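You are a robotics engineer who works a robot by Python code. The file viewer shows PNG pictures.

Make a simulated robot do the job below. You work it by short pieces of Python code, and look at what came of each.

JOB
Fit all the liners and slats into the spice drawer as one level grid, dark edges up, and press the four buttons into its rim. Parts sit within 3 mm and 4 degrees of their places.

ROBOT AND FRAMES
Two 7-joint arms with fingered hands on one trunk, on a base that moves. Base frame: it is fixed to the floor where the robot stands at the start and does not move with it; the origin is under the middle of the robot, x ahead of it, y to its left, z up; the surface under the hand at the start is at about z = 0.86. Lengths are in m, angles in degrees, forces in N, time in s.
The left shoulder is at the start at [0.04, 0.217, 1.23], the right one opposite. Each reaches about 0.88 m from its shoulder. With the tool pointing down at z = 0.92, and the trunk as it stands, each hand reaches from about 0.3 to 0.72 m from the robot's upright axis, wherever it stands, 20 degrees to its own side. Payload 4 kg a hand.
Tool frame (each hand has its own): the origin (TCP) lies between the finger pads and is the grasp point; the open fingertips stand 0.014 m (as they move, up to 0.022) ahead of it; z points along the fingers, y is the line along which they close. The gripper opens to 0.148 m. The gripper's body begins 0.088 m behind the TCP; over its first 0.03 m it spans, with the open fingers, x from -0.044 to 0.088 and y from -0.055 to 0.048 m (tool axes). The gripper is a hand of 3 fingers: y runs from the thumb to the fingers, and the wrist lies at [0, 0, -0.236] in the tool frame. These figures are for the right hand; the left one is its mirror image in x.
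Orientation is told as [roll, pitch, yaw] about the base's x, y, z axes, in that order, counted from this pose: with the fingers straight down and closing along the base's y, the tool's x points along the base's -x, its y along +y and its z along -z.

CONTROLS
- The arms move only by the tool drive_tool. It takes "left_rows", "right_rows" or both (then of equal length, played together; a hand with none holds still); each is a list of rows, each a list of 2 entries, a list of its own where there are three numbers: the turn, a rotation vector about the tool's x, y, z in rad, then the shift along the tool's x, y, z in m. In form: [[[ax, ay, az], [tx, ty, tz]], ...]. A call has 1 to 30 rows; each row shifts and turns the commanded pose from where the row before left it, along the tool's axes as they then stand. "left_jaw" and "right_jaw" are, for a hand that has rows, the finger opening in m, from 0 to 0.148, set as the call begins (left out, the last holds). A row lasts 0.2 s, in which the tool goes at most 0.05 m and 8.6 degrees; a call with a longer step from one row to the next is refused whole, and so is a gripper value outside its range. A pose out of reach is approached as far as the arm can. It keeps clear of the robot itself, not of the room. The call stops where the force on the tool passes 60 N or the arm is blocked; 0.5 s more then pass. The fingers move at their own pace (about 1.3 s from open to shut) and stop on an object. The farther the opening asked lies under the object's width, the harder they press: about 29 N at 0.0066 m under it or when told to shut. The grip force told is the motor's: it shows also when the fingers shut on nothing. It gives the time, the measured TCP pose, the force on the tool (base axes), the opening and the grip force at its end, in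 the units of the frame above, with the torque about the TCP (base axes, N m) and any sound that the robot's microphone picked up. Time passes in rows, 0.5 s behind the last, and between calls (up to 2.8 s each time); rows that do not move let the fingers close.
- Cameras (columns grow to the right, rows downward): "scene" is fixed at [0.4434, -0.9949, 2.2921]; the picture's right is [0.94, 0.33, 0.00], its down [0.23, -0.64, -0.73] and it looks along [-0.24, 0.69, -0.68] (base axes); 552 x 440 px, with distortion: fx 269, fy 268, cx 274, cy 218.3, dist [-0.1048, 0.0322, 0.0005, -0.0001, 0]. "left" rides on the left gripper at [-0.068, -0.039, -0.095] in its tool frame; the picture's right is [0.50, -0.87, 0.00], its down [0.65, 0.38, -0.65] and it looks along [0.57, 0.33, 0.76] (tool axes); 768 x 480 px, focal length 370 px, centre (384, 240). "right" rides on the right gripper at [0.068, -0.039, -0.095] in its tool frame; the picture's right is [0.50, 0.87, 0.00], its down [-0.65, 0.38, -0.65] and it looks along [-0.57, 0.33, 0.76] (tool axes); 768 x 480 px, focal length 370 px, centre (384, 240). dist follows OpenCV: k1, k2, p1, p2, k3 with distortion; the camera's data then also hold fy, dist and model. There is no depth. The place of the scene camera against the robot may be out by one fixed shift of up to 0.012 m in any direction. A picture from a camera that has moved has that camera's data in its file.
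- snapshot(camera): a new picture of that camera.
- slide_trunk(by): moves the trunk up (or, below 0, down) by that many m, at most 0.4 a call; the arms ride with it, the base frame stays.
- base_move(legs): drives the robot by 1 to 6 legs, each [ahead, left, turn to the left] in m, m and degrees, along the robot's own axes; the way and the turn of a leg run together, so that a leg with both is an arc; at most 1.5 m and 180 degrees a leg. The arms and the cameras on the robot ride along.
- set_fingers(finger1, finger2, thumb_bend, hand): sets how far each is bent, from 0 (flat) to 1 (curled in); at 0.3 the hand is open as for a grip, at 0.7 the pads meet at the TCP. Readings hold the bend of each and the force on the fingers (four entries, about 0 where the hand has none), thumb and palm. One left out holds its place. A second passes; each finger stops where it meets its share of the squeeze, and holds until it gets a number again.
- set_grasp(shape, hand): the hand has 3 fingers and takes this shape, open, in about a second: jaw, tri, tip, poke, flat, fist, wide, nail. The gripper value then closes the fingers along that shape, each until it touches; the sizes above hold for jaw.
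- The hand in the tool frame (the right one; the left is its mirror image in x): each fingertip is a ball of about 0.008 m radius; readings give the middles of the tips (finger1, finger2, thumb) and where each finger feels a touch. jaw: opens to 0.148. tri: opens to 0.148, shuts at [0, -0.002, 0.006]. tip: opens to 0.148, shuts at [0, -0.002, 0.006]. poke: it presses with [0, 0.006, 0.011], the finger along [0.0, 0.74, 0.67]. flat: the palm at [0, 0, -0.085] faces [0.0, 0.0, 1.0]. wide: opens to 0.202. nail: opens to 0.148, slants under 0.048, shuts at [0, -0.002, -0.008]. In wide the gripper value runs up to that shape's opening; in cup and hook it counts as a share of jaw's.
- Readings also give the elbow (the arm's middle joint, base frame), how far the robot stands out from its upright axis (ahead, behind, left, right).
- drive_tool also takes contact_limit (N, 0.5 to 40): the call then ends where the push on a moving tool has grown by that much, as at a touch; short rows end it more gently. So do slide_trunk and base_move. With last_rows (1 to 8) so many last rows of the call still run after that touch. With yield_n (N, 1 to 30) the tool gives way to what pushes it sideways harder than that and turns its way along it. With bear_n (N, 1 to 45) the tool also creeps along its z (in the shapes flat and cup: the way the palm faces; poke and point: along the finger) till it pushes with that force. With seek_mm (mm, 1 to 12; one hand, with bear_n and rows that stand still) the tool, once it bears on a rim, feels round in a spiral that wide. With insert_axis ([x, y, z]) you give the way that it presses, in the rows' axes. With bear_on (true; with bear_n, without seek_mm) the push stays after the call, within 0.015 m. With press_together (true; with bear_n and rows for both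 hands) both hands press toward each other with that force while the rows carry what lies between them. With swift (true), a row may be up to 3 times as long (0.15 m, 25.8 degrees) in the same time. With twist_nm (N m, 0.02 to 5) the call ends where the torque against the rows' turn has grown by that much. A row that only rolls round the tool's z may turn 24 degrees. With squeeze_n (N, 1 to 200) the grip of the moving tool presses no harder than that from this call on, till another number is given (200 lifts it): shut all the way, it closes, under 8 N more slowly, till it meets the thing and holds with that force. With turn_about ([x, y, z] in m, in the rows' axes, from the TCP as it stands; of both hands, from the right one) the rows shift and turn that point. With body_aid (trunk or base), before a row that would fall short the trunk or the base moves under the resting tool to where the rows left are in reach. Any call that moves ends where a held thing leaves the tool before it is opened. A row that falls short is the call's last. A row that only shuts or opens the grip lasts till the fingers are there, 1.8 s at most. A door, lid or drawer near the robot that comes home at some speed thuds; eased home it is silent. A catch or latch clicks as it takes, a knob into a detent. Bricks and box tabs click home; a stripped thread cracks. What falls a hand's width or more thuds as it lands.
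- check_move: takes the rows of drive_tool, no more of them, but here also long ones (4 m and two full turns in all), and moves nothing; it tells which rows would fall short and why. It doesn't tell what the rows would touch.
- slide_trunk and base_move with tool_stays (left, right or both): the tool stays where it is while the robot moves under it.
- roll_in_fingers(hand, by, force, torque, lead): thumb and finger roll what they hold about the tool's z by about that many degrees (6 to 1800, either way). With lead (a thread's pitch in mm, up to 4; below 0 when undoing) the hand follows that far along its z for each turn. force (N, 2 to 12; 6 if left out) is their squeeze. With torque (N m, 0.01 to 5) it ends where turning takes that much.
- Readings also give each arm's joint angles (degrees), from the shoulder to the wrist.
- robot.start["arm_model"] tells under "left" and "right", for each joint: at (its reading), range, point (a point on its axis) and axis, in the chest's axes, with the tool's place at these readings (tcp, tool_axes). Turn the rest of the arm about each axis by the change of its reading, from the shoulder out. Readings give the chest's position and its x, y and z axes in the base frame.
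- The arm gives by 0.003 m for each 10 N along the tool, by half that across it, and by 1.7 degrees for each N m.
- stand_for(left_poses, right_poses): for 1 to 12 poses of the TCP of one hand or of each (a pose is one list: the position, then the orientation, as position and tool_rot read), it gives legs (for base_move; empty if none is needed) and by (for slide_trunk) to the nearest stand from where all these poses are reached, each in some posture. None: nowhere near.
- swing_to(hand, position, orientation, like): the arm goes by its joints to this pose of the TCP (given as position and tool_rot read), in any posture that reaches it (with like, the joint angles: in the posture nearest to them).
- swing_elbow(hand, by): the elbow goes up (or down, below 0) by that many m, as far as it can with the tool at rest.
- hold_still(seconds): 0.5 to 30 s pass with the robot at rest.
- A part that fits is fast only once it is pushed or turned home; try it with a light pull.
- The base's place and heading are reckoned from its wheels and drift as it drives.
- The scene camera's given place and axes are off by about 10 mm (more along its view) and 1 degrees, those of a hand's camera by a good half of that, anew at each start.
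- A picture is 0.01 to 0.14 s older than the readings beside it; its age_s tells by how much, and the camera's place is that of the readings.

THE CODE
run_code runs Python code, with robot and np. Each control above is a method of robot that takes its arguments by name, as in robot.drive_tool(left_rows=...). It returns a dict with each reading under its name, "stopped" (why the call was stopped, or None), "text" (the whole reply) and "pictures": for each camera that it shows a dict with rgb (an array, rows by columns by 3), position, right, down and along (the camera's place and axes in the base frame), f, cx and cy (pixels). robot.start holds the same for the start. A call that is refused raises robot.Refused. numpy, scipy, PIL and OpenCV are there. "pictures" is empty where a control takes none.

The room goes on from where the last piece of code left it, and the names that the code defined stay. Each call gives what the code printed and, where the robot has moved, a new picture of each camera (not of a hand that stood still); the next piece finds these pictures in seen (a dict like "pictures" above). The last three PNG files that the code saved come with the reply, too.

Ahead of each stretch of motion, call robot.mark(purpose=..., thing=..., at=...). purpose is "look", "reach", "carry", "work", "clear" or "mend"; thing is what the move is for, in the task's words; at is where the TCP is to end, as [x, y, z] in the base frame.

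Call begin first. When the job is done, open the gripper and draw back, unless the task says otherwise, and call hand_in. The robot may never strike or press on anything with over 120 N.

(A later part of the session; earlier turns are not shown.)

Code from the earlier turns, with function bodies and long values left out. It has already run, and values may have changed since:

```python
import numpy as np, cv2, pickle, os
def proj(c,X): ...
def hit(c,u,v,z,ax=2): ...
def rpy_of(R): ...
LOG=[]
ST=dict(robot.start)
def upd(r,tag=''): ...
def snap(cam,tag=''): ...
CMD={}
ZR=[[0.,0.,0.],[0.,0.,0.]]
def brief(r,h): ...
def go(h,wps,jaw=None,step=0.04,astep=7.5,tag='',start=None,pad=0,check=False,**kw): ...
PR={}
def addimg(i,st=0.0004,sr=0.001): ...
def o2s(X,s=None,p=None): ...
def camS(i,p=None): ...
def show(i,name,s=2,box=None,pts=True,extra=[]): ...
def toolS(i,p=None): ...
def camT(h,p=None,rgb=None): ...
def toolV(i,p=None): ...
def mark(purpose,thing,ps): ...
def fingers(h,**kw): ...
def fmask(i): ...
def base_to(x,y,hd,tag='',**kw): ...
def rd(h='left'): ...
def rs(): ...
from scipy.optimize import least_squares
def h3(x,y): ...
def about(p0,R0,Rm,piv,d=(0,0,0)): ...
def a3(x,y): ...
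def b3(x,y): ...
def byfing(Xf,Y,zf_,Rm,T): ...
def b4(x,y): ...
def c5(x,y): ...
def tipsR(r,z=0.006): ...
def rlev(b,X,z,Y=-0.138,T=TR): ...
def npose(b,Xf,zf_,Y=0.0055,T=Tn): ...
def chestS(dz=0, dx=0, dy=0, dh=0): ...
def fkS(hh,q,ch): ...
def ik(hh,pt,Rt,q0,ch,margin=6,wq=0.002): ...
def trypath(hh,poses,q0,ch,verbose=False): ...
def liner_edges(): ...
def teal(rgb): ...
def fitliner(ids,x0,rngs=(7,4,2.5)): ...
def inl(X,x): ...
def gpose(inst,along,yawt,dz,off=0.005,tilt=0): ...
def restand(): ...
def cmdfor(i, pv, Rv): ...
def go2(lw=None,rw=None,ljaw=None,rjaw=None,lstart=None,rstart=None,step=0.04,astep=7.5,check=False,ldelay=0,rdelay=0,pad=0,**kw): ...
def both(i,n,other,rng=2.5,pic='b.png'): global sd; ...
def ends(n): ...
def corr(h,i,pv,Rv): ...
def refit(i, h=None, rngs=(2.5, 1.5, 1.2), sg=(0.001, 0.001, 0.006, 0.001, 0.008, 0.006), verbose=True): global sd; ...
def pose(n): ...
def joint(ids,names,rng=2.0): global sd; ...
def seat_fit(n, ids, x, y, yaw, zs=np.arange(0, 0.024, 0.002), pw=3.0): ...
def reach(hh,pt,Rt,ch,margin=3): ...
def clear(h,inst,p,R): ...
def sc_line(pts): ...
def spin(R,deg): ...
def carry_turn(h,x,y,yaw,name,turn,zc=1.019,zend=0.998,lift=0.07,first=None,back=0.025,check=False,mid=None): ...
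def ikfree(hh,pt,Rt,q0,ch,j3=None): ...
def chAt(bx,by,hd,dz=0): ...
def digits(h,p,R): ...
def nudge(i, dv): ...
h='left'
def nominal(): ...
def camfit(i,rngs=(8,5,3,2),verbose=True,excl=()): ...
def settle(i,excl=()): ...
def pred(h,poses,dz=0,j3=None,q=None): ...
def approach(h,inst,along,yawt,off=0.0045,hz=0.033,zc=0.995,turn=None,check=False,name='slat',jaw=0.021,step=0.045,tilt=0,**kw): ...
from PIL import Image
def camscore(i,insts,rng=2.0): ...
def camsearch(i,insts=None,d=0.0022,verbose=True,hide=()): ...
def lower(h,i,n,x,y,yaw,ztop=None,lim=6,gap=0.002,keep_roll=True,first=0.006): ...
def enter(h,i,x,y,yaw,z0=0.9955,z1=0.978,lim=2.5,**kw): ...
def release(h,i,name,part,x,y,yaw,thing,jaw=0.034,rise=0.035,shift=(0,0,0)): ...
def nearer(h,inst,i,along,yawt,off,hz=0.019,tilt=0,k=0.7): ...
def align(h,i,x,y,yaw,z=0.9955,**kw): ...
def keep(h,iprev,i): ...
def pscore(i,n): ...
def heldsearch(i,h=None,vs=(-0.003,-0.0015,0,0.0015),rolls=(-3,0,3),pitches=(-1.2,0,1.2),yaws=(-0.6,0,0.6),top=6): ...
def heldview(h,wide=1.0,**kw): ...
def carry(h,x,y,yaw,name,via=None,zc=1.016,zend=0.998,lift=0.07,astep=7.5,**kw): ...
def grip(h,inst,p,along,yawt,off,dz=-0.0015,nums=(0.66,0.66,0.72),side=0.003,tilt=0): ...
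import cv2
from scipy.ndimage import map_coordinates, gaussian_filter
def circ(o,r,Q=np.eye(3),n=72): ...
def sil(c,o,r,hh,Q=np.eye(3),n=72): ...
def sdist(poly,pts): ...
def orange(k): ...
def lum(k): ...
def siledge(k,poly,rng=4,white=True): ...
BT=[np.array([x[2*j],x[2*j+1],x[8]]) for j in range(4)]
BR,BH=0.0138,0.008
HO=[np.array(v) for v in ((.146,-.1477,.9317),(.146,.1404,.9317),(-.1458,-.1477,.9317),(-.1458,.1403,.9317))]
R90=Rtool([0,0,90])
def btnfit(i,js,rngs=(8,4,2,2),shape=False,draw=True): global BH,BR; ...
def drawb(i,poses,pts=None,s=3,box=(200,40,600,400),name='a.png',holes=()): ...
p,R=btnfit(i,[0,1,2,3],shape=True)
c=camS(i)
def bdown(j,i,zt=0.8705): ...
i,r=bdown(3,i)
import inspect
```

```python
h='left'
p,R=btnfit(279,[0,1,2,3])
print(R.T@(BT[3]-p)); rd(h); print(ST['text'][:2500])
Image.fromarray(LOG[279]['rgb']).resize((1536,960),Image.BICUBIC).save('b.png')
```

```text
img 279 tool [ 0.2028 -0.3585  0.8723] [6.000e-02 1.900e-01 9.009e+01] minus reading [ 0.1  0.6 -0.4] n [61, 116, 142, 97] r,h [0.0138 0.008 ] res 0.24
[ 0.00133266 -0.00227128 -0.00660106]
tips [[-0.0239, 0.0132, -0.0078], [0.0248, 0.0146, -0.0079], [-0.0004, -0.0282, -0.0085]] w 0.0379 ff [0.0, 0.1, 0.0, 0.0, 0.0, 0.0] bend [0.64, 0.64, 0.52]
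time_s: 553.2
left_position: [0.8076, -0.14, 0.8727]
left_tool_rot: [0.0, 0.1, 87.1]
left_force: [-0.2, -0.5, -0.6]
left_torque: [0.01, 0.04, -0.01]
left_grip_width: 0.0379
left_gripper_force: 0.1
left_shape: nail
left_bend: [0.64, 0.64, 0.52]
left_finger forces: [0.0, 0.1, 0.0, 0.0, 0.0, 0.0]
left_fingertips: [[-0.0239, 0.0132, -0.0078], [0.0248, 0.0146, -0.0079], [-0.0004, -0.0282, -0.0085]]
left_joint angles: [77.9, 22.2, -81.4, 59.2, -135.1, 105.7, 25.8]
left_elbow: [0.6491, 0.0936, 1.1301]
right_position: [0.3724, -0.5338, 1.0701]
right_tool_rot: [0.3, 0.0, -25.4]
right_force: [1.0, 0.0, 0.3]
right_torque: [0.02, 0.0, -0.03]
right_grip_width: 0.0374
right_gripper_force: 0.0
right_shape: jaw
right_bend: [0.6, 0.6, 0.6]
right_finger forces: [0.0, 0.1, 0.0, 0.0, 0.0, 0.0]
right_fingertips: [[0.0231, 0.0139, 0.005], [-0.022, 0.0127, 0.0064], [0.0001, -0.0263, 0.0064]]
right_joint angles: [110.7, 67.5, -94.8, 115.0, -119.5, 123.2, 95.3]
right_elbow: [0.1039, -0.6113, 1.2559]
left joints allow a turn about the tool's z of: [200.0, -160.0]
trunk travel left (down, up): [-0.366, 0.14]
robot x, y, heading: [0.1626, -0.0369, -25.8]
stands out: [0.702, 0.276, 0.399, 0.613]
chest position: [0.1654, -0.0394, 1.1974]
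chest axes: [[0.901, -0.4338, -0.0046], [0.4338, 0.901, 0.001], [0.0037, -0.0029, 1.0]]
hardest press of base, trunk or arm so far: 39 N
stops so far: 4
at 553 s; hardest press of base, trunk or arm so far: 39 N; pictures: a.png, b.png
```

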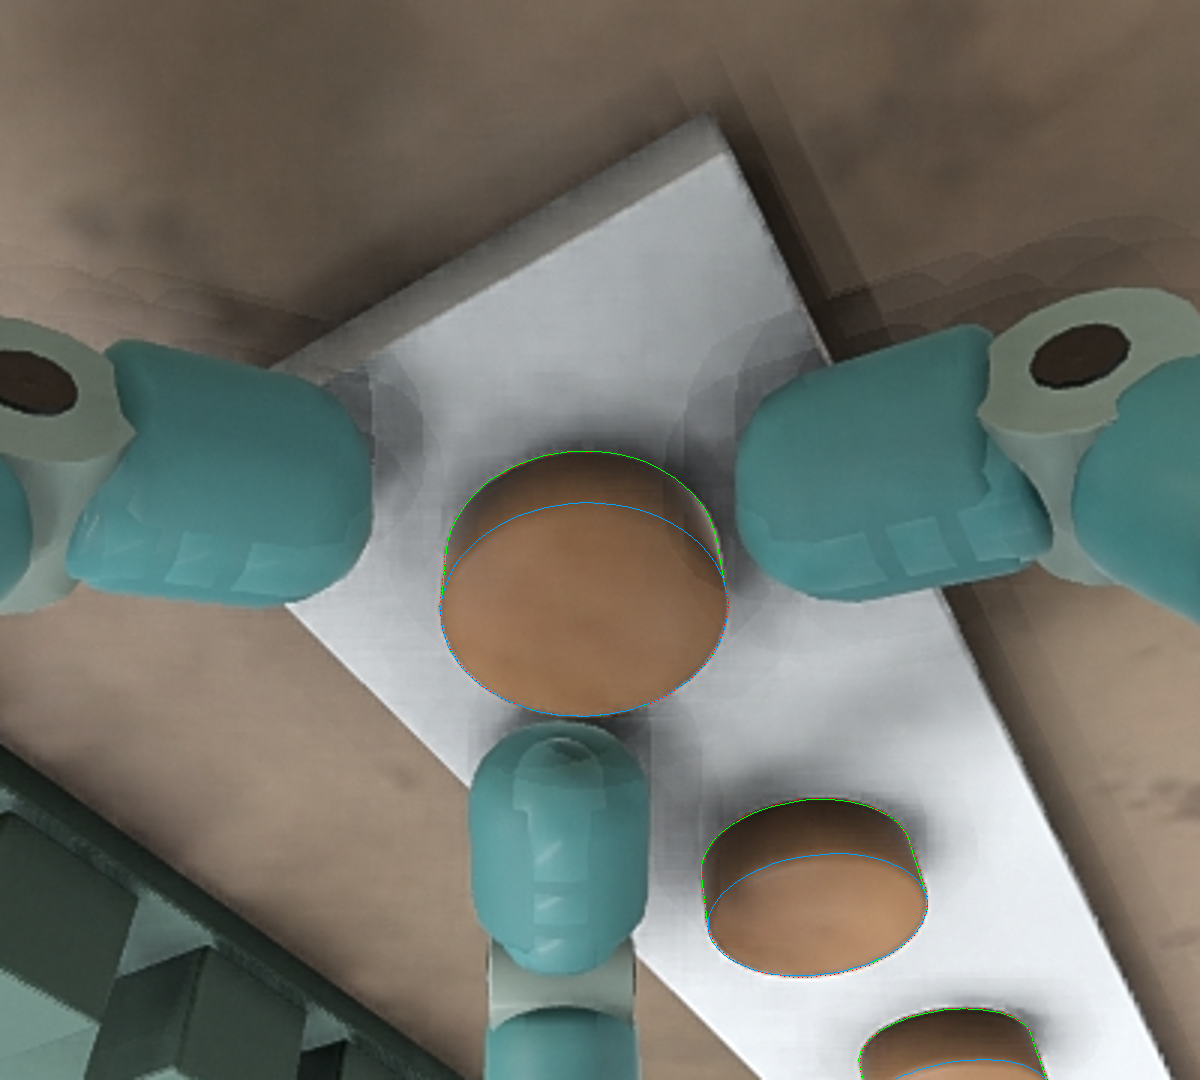

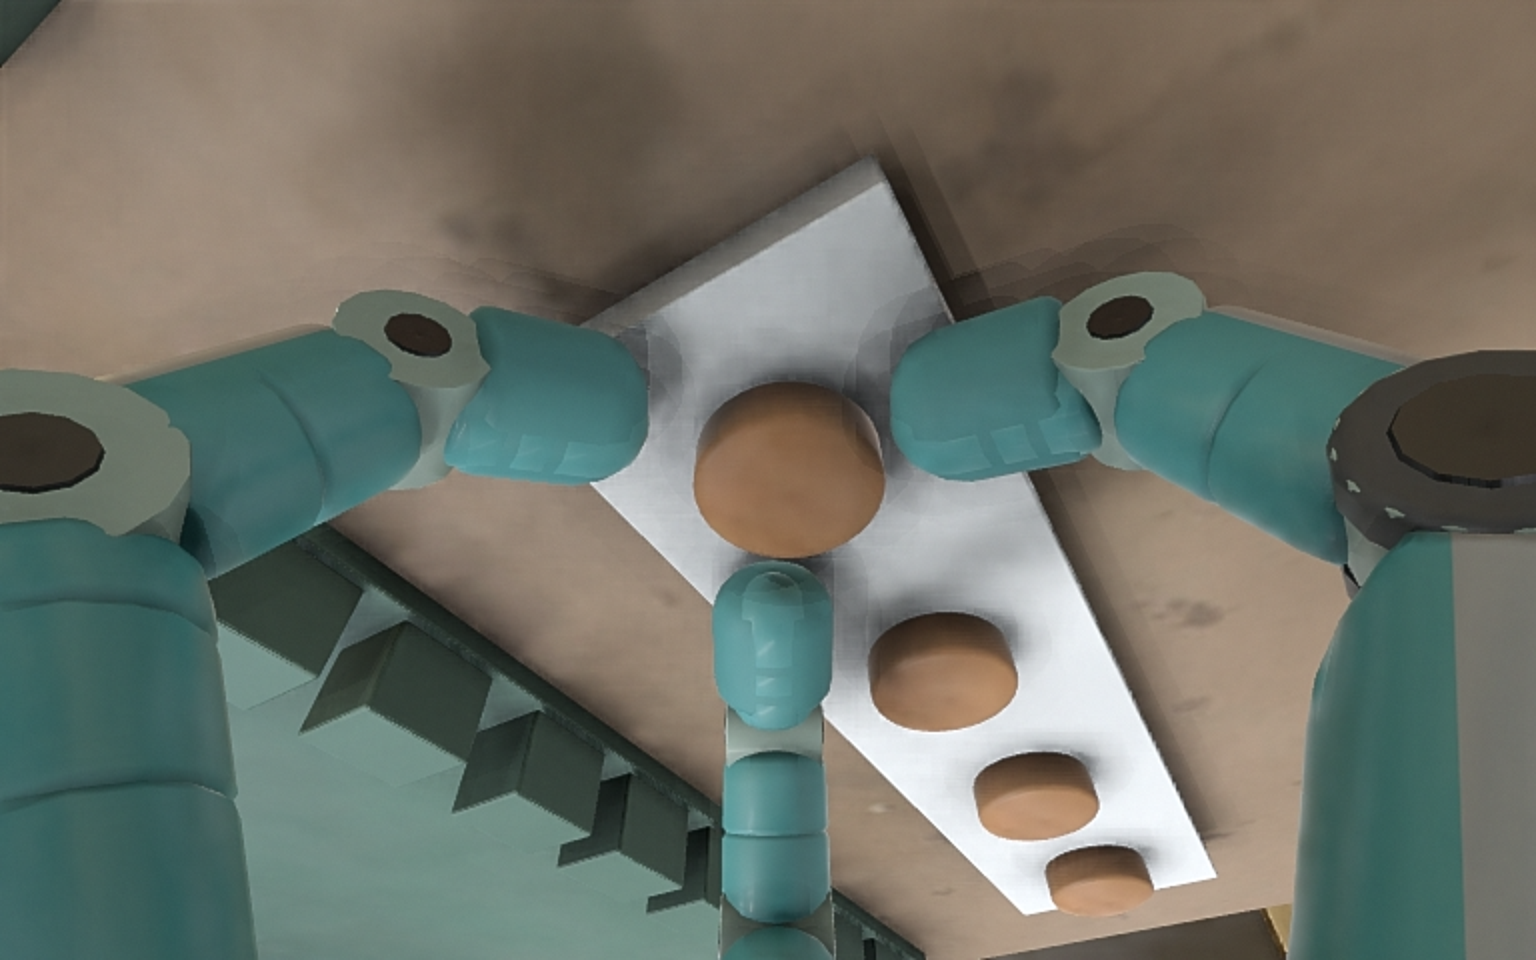

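```python
h='left'
mark('reach','button',np.r_[BT[3][:2],0.871])
p,R=toolV(279); pc,Rc=CMD[h]
d=np.r_[BT[3][:2]-p[:2],0]+np.array([-0.0005,0,0])
a=pc+d; b=a+np.array([0,0,-0.007])
r=go(h,[(a,Rc,0.003),(b,Rc,0.001)],start=CMD[h],contact_limit=3); rd(h)
e=snap(h); i=e['id']; p,R=btnfit(i,[0,1,2,3]); print('button in tool',np.round(R.T@(BT[3]-p),4))
```

```text
t 554.8 left [0.8088, -0.1428, 0.8704] [0.0, 0.1, 87.1] F [-0.1, -0.6, 0.9] T [0.0, 0.02, 0.01] w 0.0395 gf 0.1 q [77.8, 21.7, -81.5, 58.1, -134.9, 105.4, 25.3] chest z 1.1973 stopped: stopped in row 6 (left hand): the force on the tool changed by as much as was asked; the commanded pose now lies on the row's line, as far along as the tool got
    left joints allow a turn about the tool's z of: [200.0, -160.0]
    hardest press of base, trunk or arm so far: 39 N
    stops so far: 4
    stopped in row 6 (left hand): the force on the tool changed by as much as was asked; the commanded pose now lies on the row's line, as far along as the tool got
tips [[-0.0239, 0.0132, -0.0078], [0.0248, 0.0146, -0.0079], [-0.0004, -0.0282, -0.0085]] w 0.0395 ff [1.0, 0.3, 0.0, 0.0, 0.0, 0.1] bend [0.64, 0.64, 0.52]
left_touch: [[-0.0203, 0.0111, 0.0], [0.0211, 0.0098, -0.0004], -]
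img 280 tool [ 0.2043 -0.3601  0.8703] [ 0.16  0.2  90.08] minus reading [ 0.2  1.7 -0.1] n [61, 117, 139, 104] r,h [0.0138 0.008 ] res 0.26
button in tool [-0.0002 -0.0007 -0.0087]
at 555 s; hardest press of base, trunk or arm so far: 39 N; pictures: scene, a.png
```

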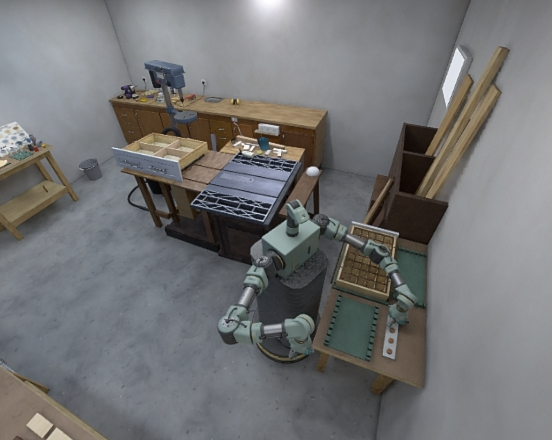

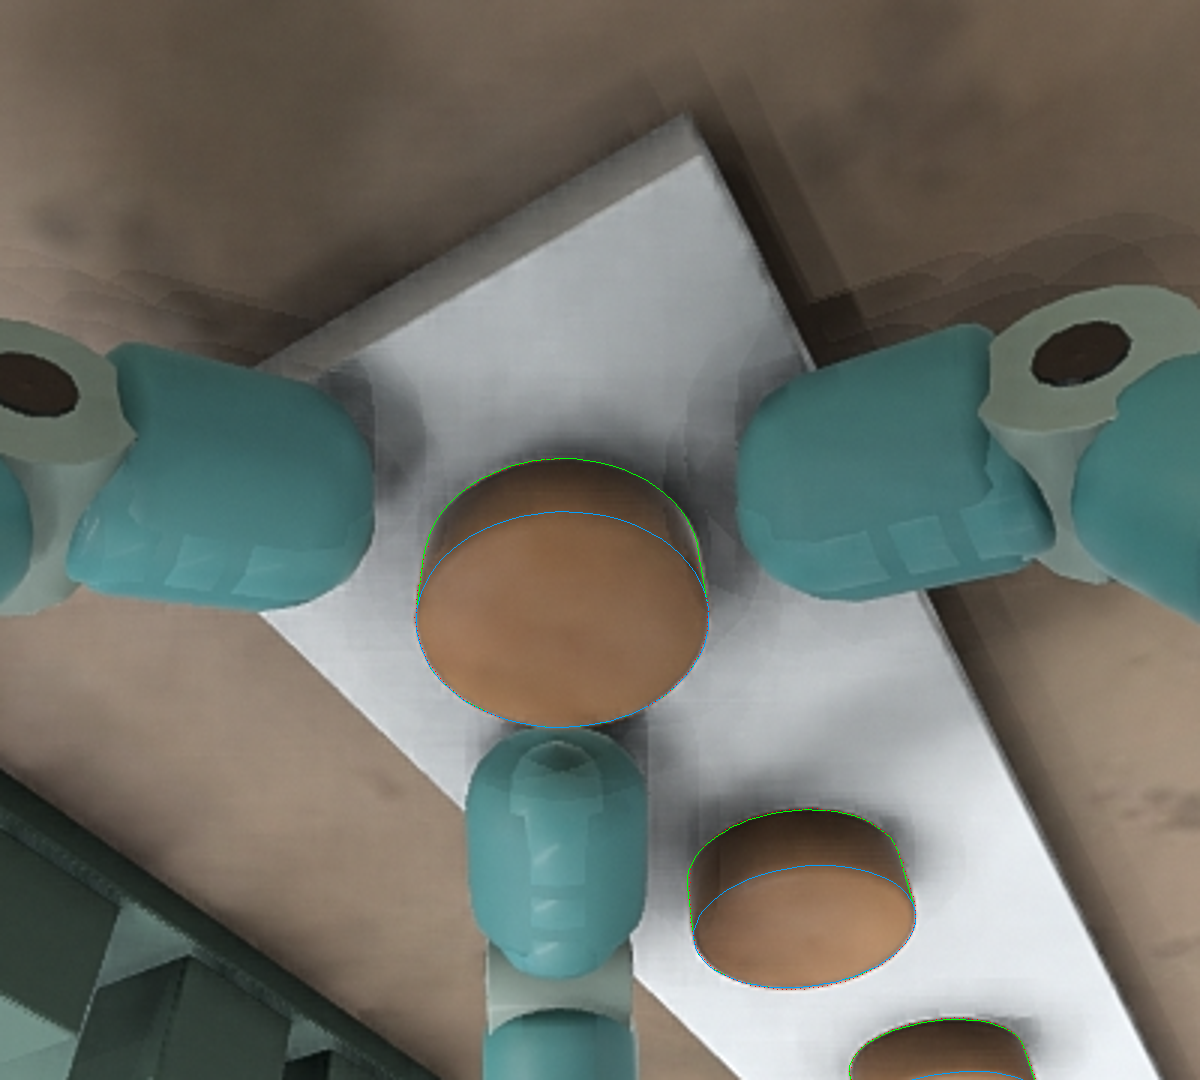

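```python
r=robot.drive_tool(left_rows=[ZR]*6,left_jaw=0.0,squeeze_n=5,bear_n=3); upd(r); brief(r,h); rd(h)
e=snap(h); i=e['id']; p,R=btnfit(i,[0,1,2]); print('button in tool',np.round(R.T@(BT[3]-p),4))
drawb(i,[(BT[j],np.eye(3)) for j in range(4)])
```

```text
t 557.0 left [0.8079, -0.1425, 0.869] [-0.1, 0.1, 87.1] F [1.3, -0.6, 3.0] T [-0.01, -0.02, -0.03] w 0.0262 gf 4.6 q [77.6, 21.9, -81.5, 58.5, -135.0, 105.2, 25.7] chest z 1.1974 stopped: None
    left joints allow a turn about the tool's z of: [200.0, -160.0]
    hardest press of base, trunk or arm so far: 39 N
    stops so far: 4
tips [[-0.0167, 0.0091, -0.0094], [0.0175, 0.009, -0.0086], [0.0001, -0.0214, -0.009]] w 0.0262 ff [3.6, 4.5, 0.0, 0.0, 5.8, 0.0] bend [0.7, 0.7, 0.56]
left_touch: [[-0.0127, 0.0064, -0.0078], [0.0119, 0.0066, -0.008], [0.0006, -0.0174, -0.0071]]
img 281 tool [ 0.2034 -0.3602  0.8688] [-7.000e-02  3.500e-01  9.018e+01] minus reading [ 0.3  1.3 -0.2] n [61, 117, 144] r,h [0.0138 0.008 ] res 0.22
button in tool [-0.0003 -0.0016 -0.0101]
at 557 s; hardest press of base, trunk or arm so far: 39 N; pictures: scene, left, a.png
```

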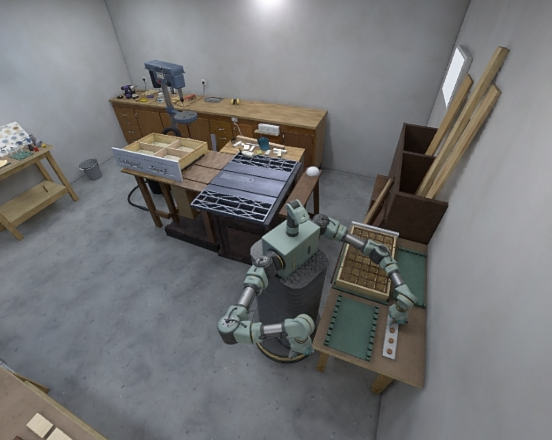

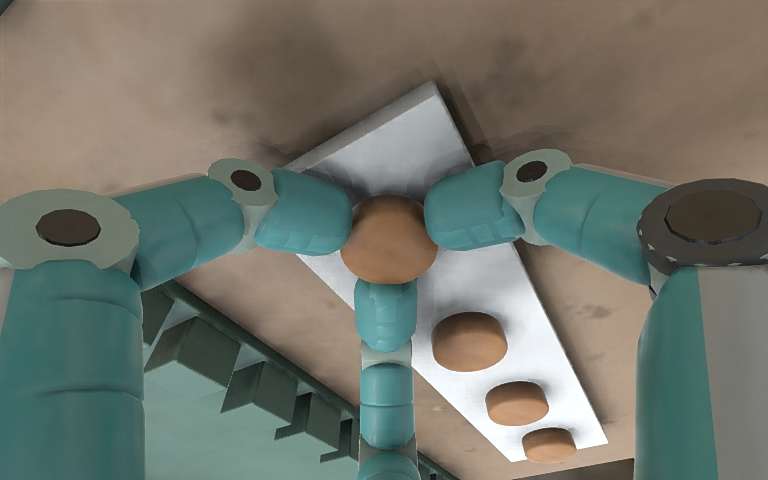

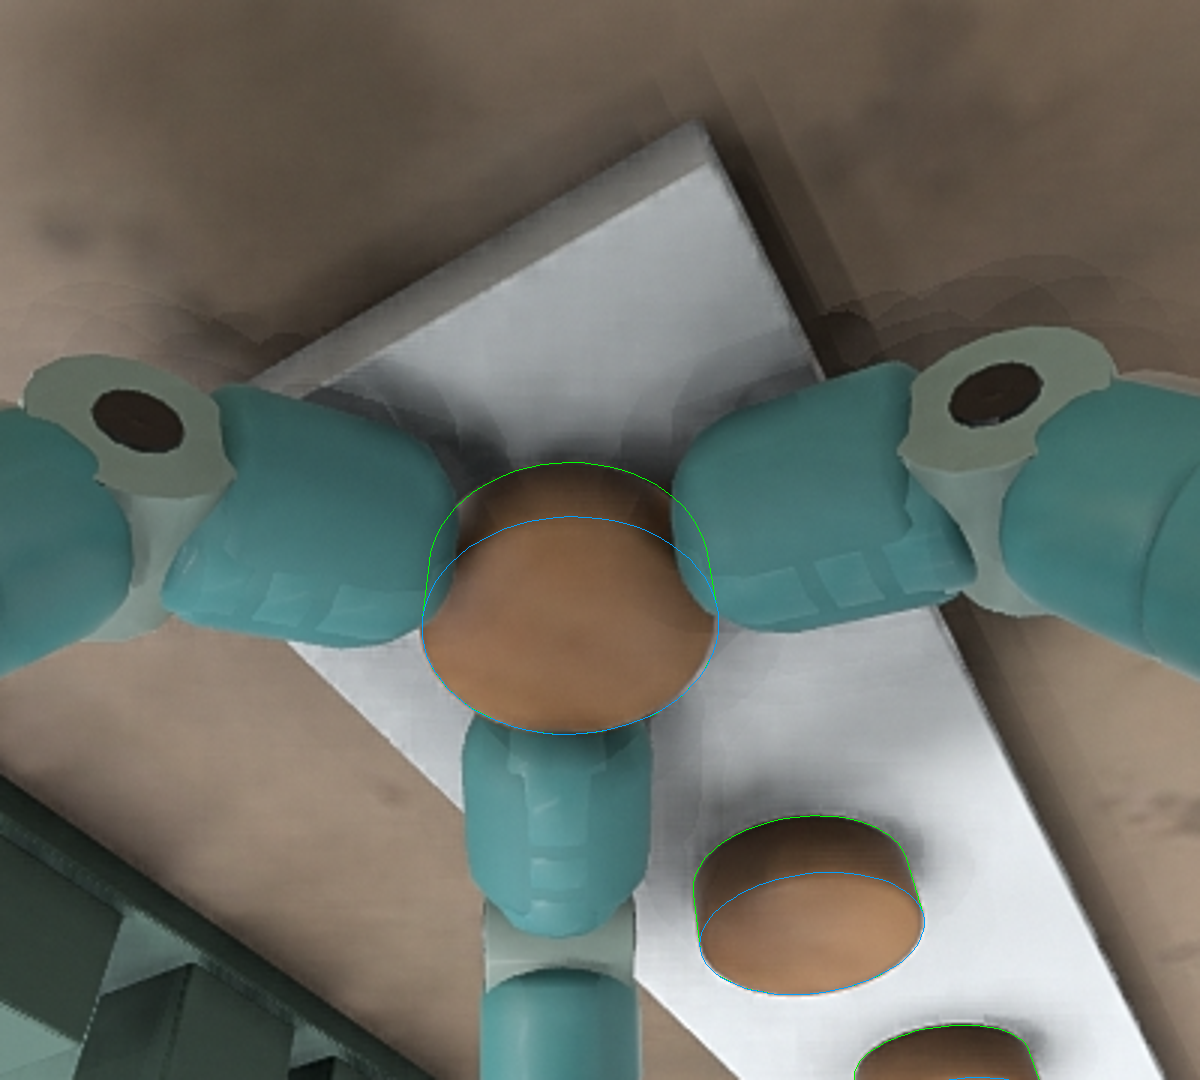

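```python
mark('carry','button',HO[1]+[0,0,0.0])
CMD[h]=toolV(281); pc,Rc=CMD[h]
r=go(h,[(pc+[0,0,0.032],Rc,0.008)],start=CMD[h]); rd(h)
e=snap(h); i=e['id']; p,R=btnfit(i,[0,1,2]); 
ob=np.array([-0.0003,-0.0016,-0.0101])
drawb(i,[(BT[j],np.eye(3)) for j in range(3)]+[(p+R@ob,-R)],holes=[BT[3]-[0,0,BH]])
```

```text
t 558.3 left [0.8074, -0.1403, 0.9013] [0.0, 0.1, 87.1] F [-0.3, -0.1, 1.0] T [0.0, -0.01, -0.02] w 0.0257 gf 5.2 q [80.8, 22.9, -82.2, 60.7, -134.1, 108.4, 25.3] chest z 1.1974 stopped: None
    left joints allow a turn about the tool's z of: [200.0, -160.0]
    hardest press of base, trunk or arm so far: 39 N
    stops so far: 4
tips [[-0.0167, 0.0091, -0.0094], [0.0175, 0.009, -0.0086], [0.0001, -0.0214, -0.009]] w 0.0257 ff [3.1, 3.8, 0.0, 0.1, 4.0, 0.0] bend [0.7, 0.7, 0.56]
left_touch: [[-0.0121, 0.0057, -0.0087], [0.012, 0.0063, -0.009], [0.0002, -0.0148, -0.0091]]
img 282 tool [ 0.2028 -0.3583  0.9007] [4.000e-02 1.700e-01 9.011e+01] minus reading [ 0.3  1.  -0.6] n [62, 105, 113] r,h [0.0138 0.008 ] res 0.16
at 558 s; hardest press of base, trunk or arm so far: 39 N; pictures: scene, left, a.png
```

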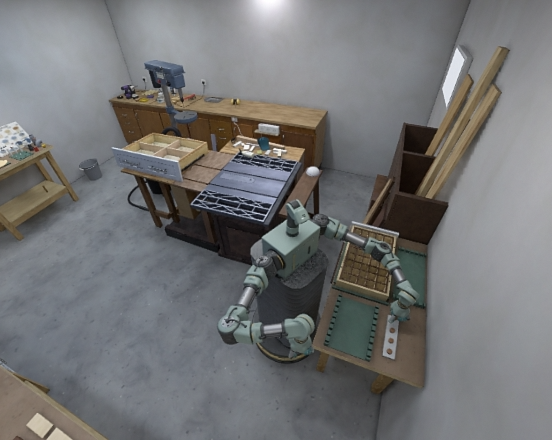

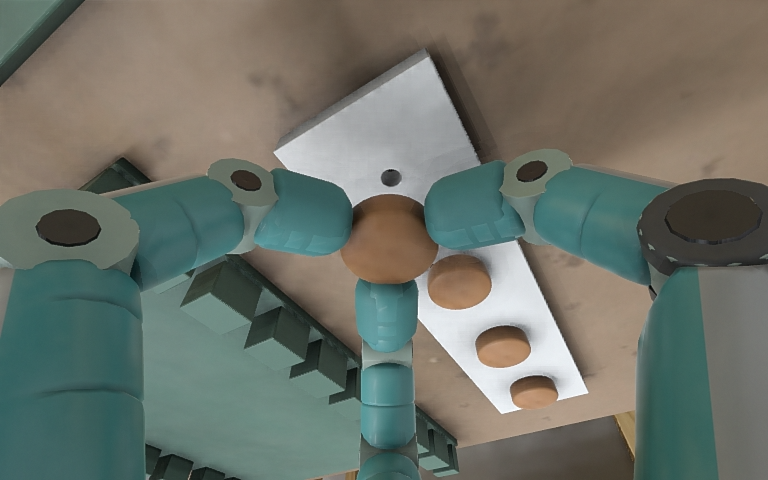

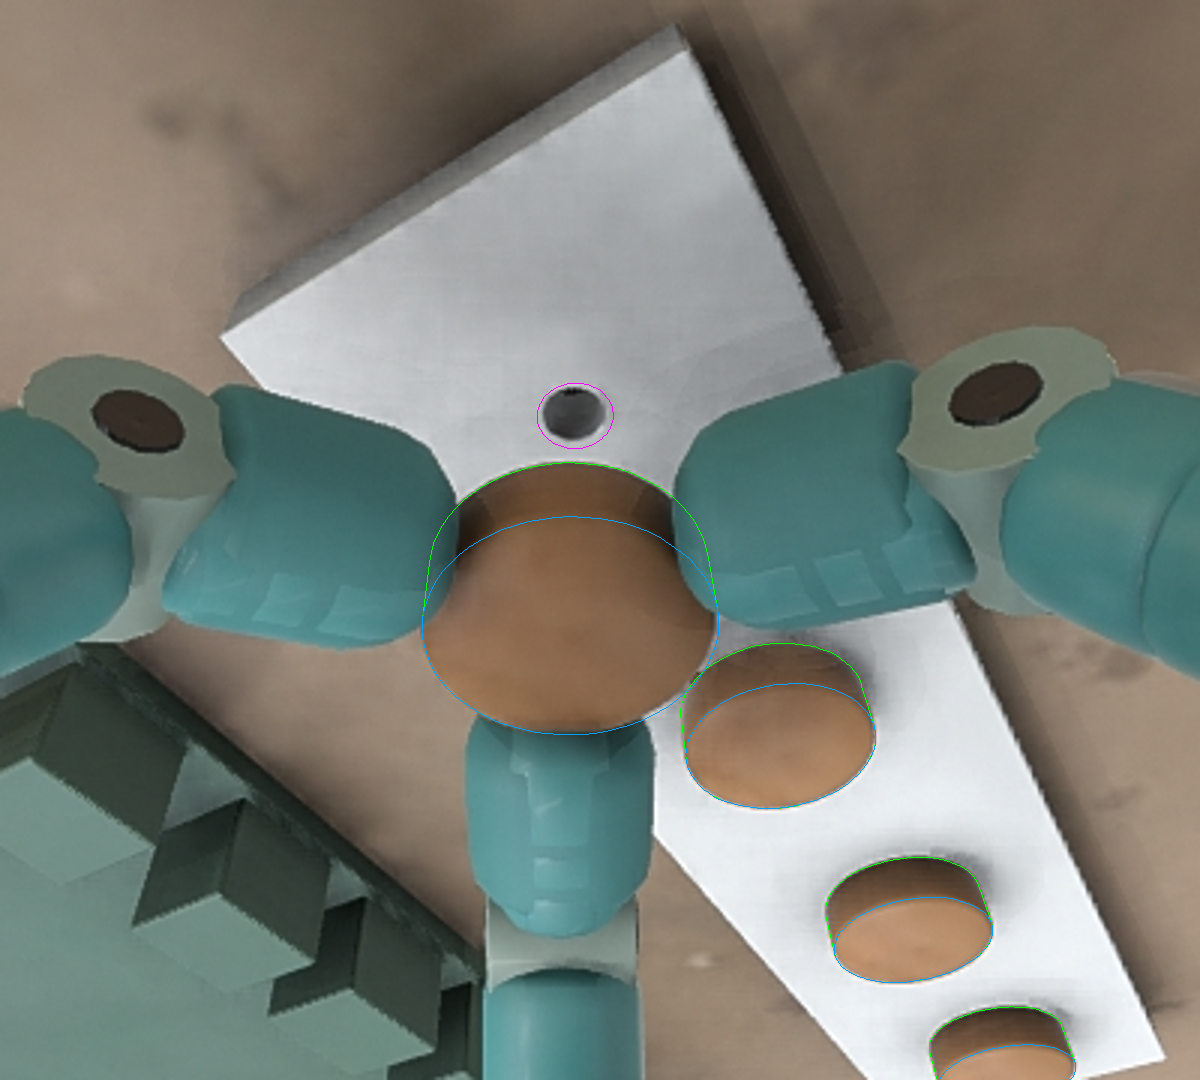

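```python
OB=np.array([-0.0003,-0.0016,-0.0101])
pc,Rc=CMD[h]
tgt=np.r_[HO[1][:2],0.962]-np.r_[(R90@OB)[:2],0]
wps=[(np.array([0.2025,-0.352,0.935]),R90,0.02),(np.array([0.198,-0.325,0.965]),R90,0.03),(np.array([0.19,-0.27,0.978]),R90,0.04),(np.array([0.152,0.09,0.975]),R90,0.045),(tgt+[0,-0.012,0.003],R90,0.025),(tgt,R90,0.012)]
go(h,wps,start=CMD[h],check=True,pad=2)
```

```text
21 every row is in reach
left fingertips at the last pose, as now bent (base frame): [[0.77, 0.378, 0.973], [0.768, 0.344, 0.973], [0.799, 0.359, 0.973]]
at 558 s; hardest press of base, trunk or arm so far: 39 N; pictures: scene
```

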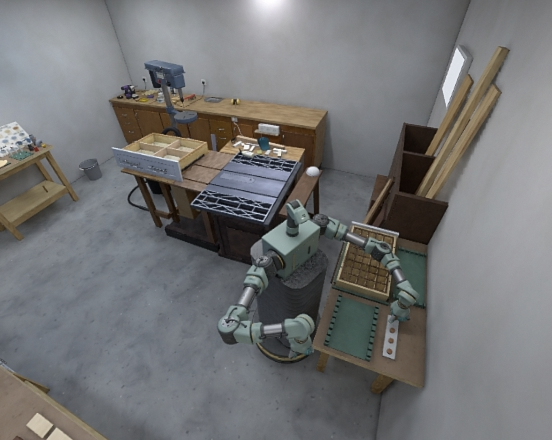

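```python
r=go(h,wps,start=CMD[h],pad=2); rd(h); print('elbow',o2s(np.array(ST['left_elbow'])))
e=snap(h); i=e['id']; p,R=camsearch(i)
print(p,rpy_of(R))
drawb(i,[(p+R@OB,-R)],holes=[HO[1]])
```

```text
t 563.3 left [0.7779, 0.3593, 0.9639] [0.4, -0.3, 86.5] F [0.3, 0.3, -0.6] T [-0.03, 0.05, -0.01] w 0.0248 gf 3.8 q [88.5, 84.2, -87.7, 81.1, -126.5, 110.9, -16.8] chest z 1.1973 stopped: None
    left joints allow a turn about the tool's z of: [150.0, -190.0]
    hardest press of base, trunk or arm so far: 39 N
    stops so far: 4
tips [[-0.0167, 0.0091, -0.0094], [0.0167, 0.0081, -0.0088], [-0.0007, -0.0217, -0.0075]] w 0.0248 ff [2.5, 3.0, 0.1, 0.0, 3.6, 0.0] bend [0.7, 0.7, 0.56]
left_touch: [[-0.0117, 0.0057, -0.008], [0.0125, 0.0062, -0.0076], [0.0002, -0.0164, -0.0088]]
elbow [-0.12792183  0.20472416  1.199     ]
Traceback (most recent call last):
  File "code24", line 13, in fitimg
    MS[i]=measure(i,rng); sd=bundle([i],free=fr,iters=3,verbose=verbose and rng==rngs[-1])
          ~~~~~~~^^^^^^^
  File "code49", line 7, in measure
    D=_m0(i,rng,dz,only); cp=camS(i)['position']
  File "code30", line 22, in measure
    c=camS(i); e=LOG[i]; m=fmask(i); F=e['_f']; cp=c['position']; out=[]; insts=WHERE[i]; bx=boxes_for([n for n in insts if n[-1]!='+'],PR)
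                           ~~~~~^^^
  File "code46", line 19, in fmask
    S_=sil(c['position'],X,rr); S_=S_[(S_-c['position'])@c['along']>0.004]
TypeError: sil() missing 1 required positional argument: 'hh'
at 563 s; hardest press of base, trunk or arm so far: 39 N; pictures: scene, left
```

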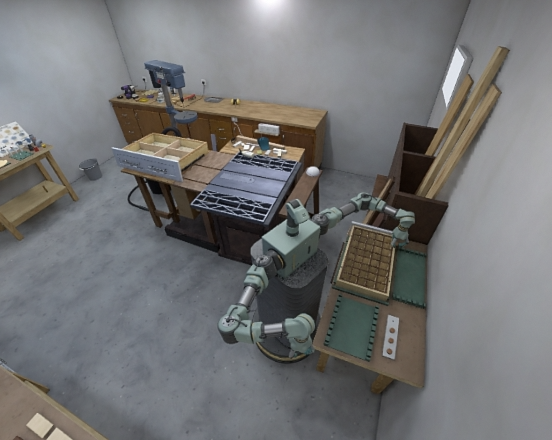

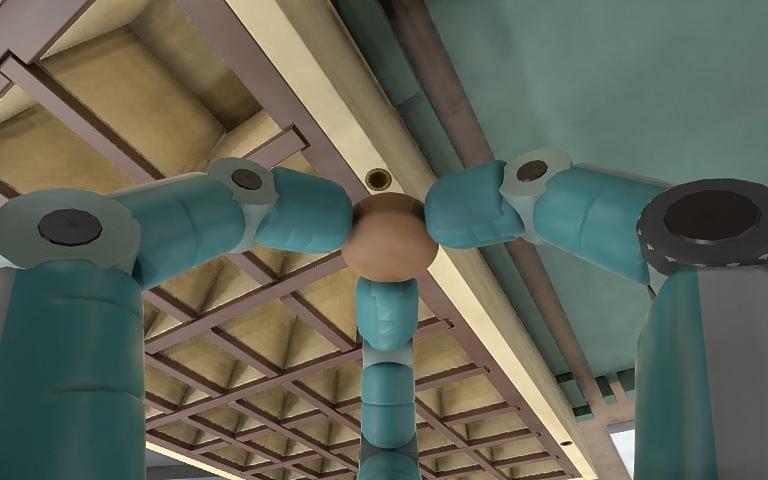

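```python
_silb=sil
def _sils(cp,X,r):
    X=np.array(X); d=X-cp; D=np.linalg.norm(d); d/=D; a=np.cross(d,[0.3,0.5,0.8]); a/=np.linalg.norm(a); b=np.cross(d,a); t=np.linspace(0,2*np.pi,30)[:,None]
    return X-d*r*r/D+r*np.sqrt(1-r*r/D/D)*(a*np.cos(t)+b*np.sin(t))
def sil(*a,**k):
    return _silb(*a,**k) if isinstance(a[0],dict) else _sils(*a,**k)
def maskb(i):
    m=fmask(i); cv2.circle(m,(390,238),56,1,-1)
i=LOG[-1]['id']; print(i); maskb(i)
p,R=camsearch(i)
print(p,rpy_of(R))
drawb(i,[(p+R@OB,-R)],holes=[HO[1]],s=5,box=(280,120,500,320))
show(i,'b.png',2)
```

```text
283
scores [1249, 1249, 1249, 1248, 1246, 1245, 1243, 1224, 1223, 1221]
n 1119 median |r| 0.325 {283: (1119, 0.32)}
img 283 tool(vision) [0.1485 0.1391 0.9627] [ 0.33 -0.18 89.63] minus reading [ 1.2  1.1 -1.2] [-0.07  0.12  0.17]
[0.148488   0.13914725 0.96268715] [ 0.33256138 -0.18264023 89.62986278]
at 563 s; hardest press of base, trunk or arm so far: 39 N; pictures: a.png, b.png
```

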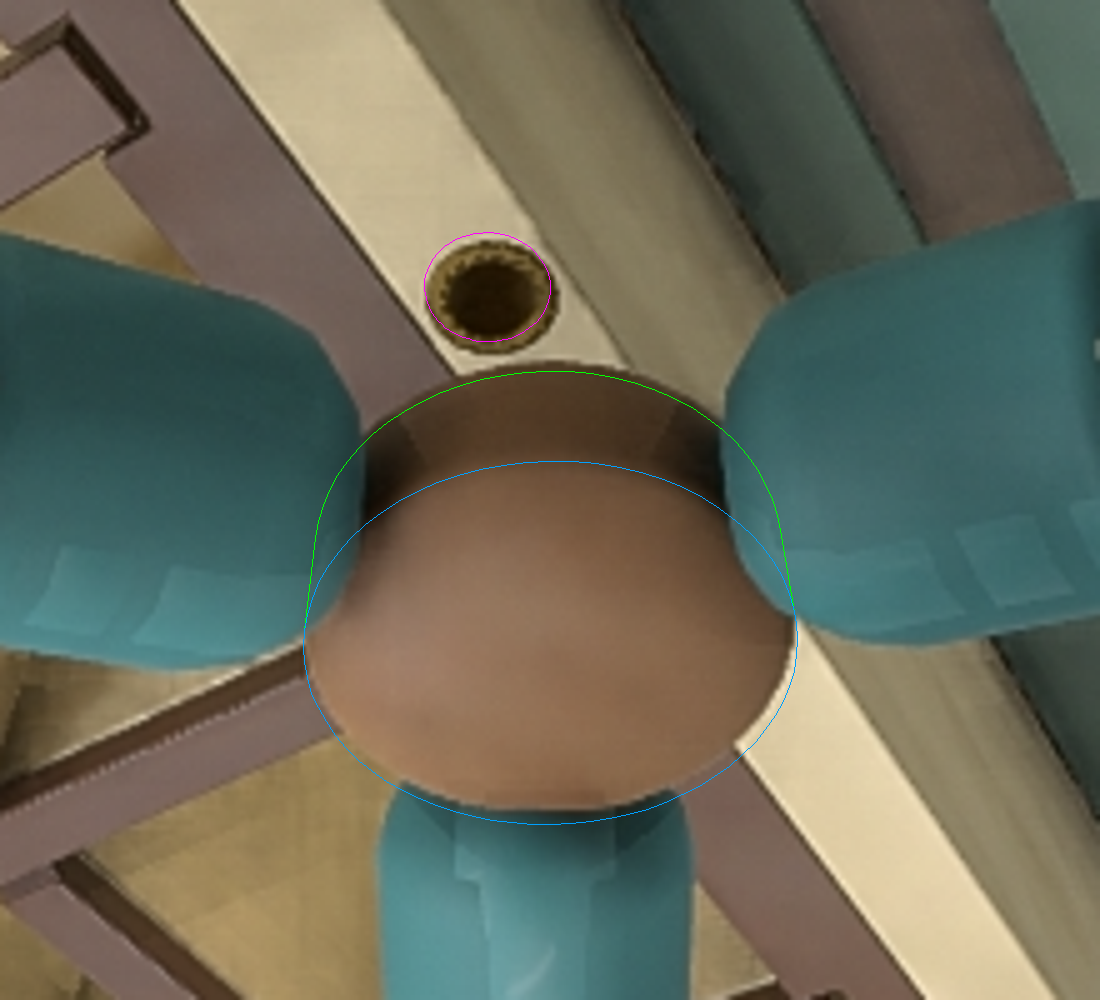

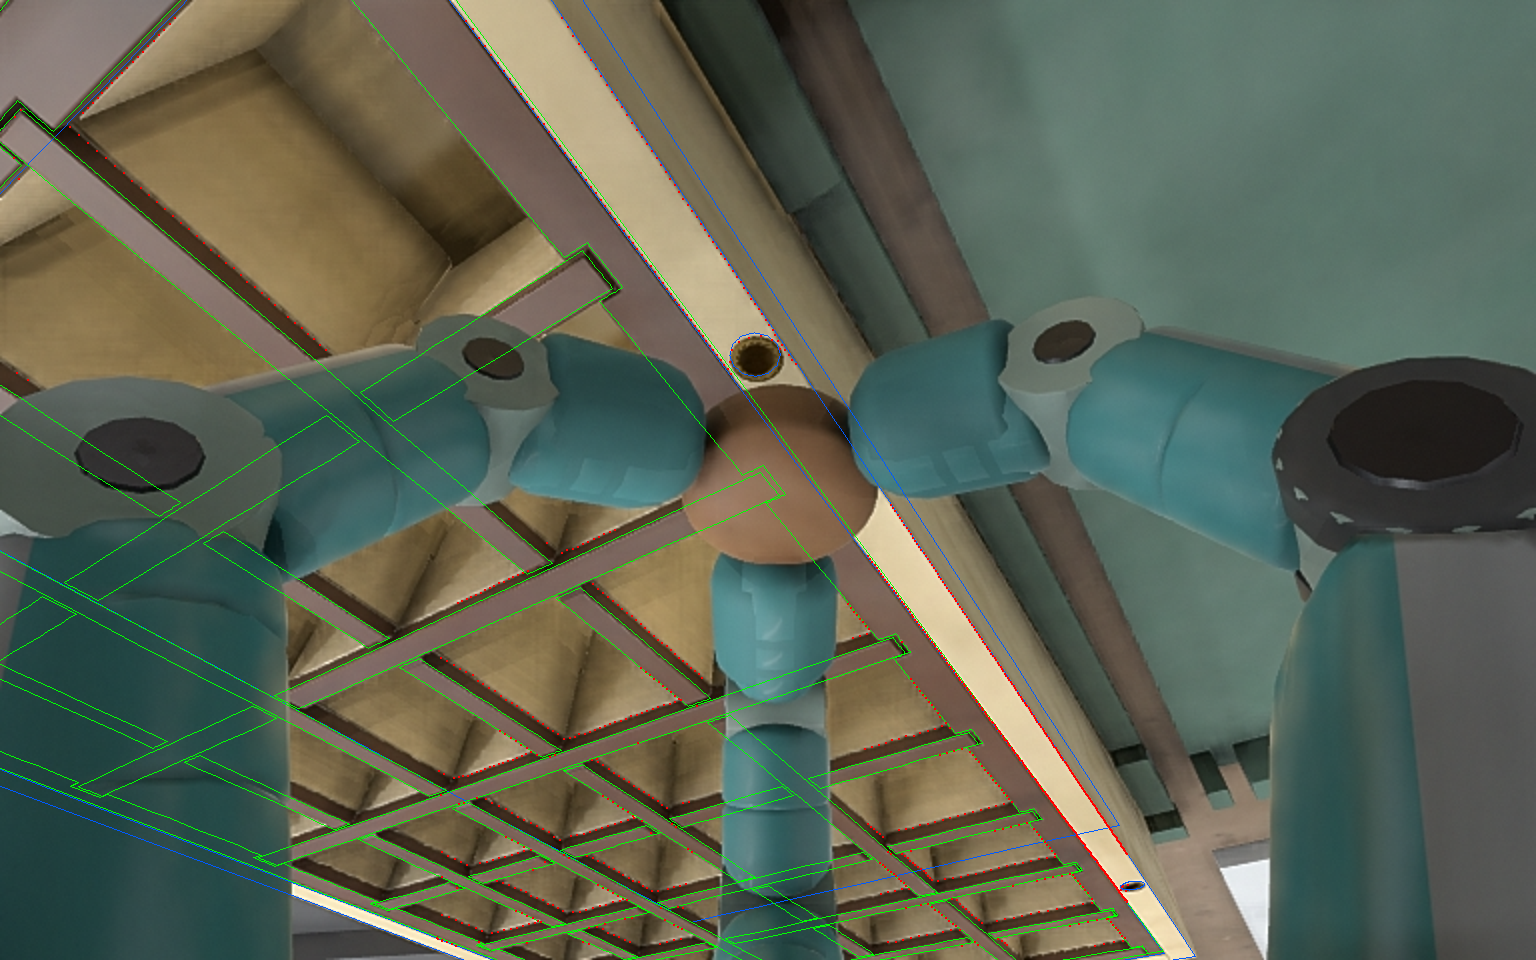

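```python
def coledge(k,poly,rng,keep):
    im=[gaussian_filter(LOG[k]['rgb'][...,c_].astype(float),0.5) for c_ in range(3)]
    cen=poly.mean(0); out=[]
    Bq=np.roll(poly,-1,0); seg=np.linalg.norm(Bq-poly,axis=1); s=np.r_[0,np.cumsum(seg)]
    for t in np.arange(0,s[-1],1.0):
        j=np.searchsorted(s,t,'right')-1; d=(Bq[j]-poly[j])/seg[j]; pt=poly[j]+d*(t-s[j]); nn=np.array([d[1],-d[0]]); nn*=np.sign((pt-cen)@nn)
        if not keep(pt,nn): continue
        ts=np.arange(-rng-2,rng+2.01,0.25); xy=pt+ts[:,None]*nn
        v=np.stack([map_coordinates(a,[xy[:,1],xy[:,0]],order=1) for a in im],1)
        g=np.linalg.norm(np.gradient(v,axis=0),axis=1); g0=g.copy(); g[:8]=0; g[-8:]=0; m=np.argmax(g)
        if m<=8 or m>=len(ts)-9 or g[m]<2.5: continue
        w=g0[m-4:m+5]; out.append(pt+nn*(ts[m-4:m+5]@w/w.sum()))
    return np.array(out).reshape(-1,2)
from scipy.spatial.transform import Rotation as Rot_
def heldb(i,ob0,rngs=(5,3,2),draw=True,holes=(),tilt=0.05):
    c=camT(LOG[i]['cam']); x=np.r_[ob0,0,0]
    Qf=lambda x:Rot_.from_rotvec([x[3],x[4],0]).as_matrix()@np.diag([1,-1,-1.])
    def keep(pt,nn):
        a=np.degrees(np.arctan2(-nn[1],nn[0]))
        return (55<a<125) or (-172<a<-8)
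    for rng in rngs:
        pts=coledge(i,sil(c,x[:3],BR,BH,Qf(x))[0],rng,keep)
        f=lambda x:np.r_[sdist(sil(c,x[:3],BR,BH,Qf(x))[0],pts)/0.4/np.sqrt(len(pts)/30),(x[:3]-ob0)/[0.002,0.002,0.001],x[3:]/tilt]
        s=least_squares(f,x,loss='soft_l1',x_scale=[.001]*3+[.05]*2); x=s.x
    sd=np.sqrt(np.diag(np.linalg.inv(s.jac.T@s.jac)))
    print('held button top',np.round(x[:3]*1e3,2),'tilt',np.round(np.degrees(x[3:]),1),'sd',np.round(sd[:3]*1e3,2),np.round(np.degrees(sd[3:]),1),'n',len(pts),'res',np.round(np.median(np.abs(sdist(sil(c,x[:3],BR,BH,Qf(x))[0],pts))),2))
    if draw:
        p,R=toolV(i); drawb(i,[(p+R@x[:3],R@Qf(x))],pts,s=5,box=(280,120,500,320),holes=holes)
    return x[:3],Qf(x)
def holefit(i,o0,rngs=(4,2,1.5),vis=None):
    c=camS(i); x=np.r_[o0[:2],0.0047]
    for rng in rngs:
        poly=proj(c,circ(np.r_[x[:2],o0[2]],x[2]))
        L=gaussian_filter(LOG[i]['rgb'].astype(float).mean(2),0.5); cen=poly.mean(0); pts=[]
        for pt in poly:
            nn=(pt-cen)/np.linalg.norm(pt-cen)
            if vis is not None and not vis(pt): continue
            ts=np.arange(-rng-2,rng+2.01,0.25); xy=pt+ts[:,None]*nn; l=map_coordinates(L,[xy[:,1],xy[:,0]],order=1)
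            g=np.gradient(l); g0=g.copy(); g[:8]=0; g[-8:]=0; m=np.argmax(g)
            if m<=8 or m>=len(ts)-9 or g[m]<4: continue
            w=np.clip(g0[m-4:m+5],0,None); pts.append(pt+nn*(ts[m-4:m+5]@w/w.sum()))
        pts=np.array(pts)
        s=least_squares(lambda x:sdist(proj(c,circ(np.r_[x[:2],o0[2]],x[2])),pts)/0.3,x,loss='soft_l1',x_scale=0.001); x=s.x
    print('hole',np.round(x,4),'n',len(pts),'res',np.round(np.median(np.abs(s.fun))*0.3,2)); return np.r_[x[:2],o0[2]]
for k in (281,282): heldb(k,OB,draw=False)
ho=holefit(283,HO[1])
ob,Qb=heldb(283,OB,holes=[ho])
```

```text
held button top [ 0.1  -1.04 -9.2 ] tilt [-0.6  0.5] sd [0.16 0.11 0.24] [0.6 0.6] n 184 res 0.21
held button top [ 0.19 -1.16 -9.05] tilt [-1.4  0.6] sd [0.16 0.11 0.25] [0.6 0.6] n 195 res 0.18
hole [0.1458 0.1394 0.0049] n 72 res 0.06
held button top [-0.09 -1.46 -8.8 ] tilt [-0.8  0. ] sd [0.15 0.11 0.24] [0.6 0.6] n 186 res 0.19
at 563 s; hardest press of base, trunk or arm so far: 39 N; pictures: a.png
```

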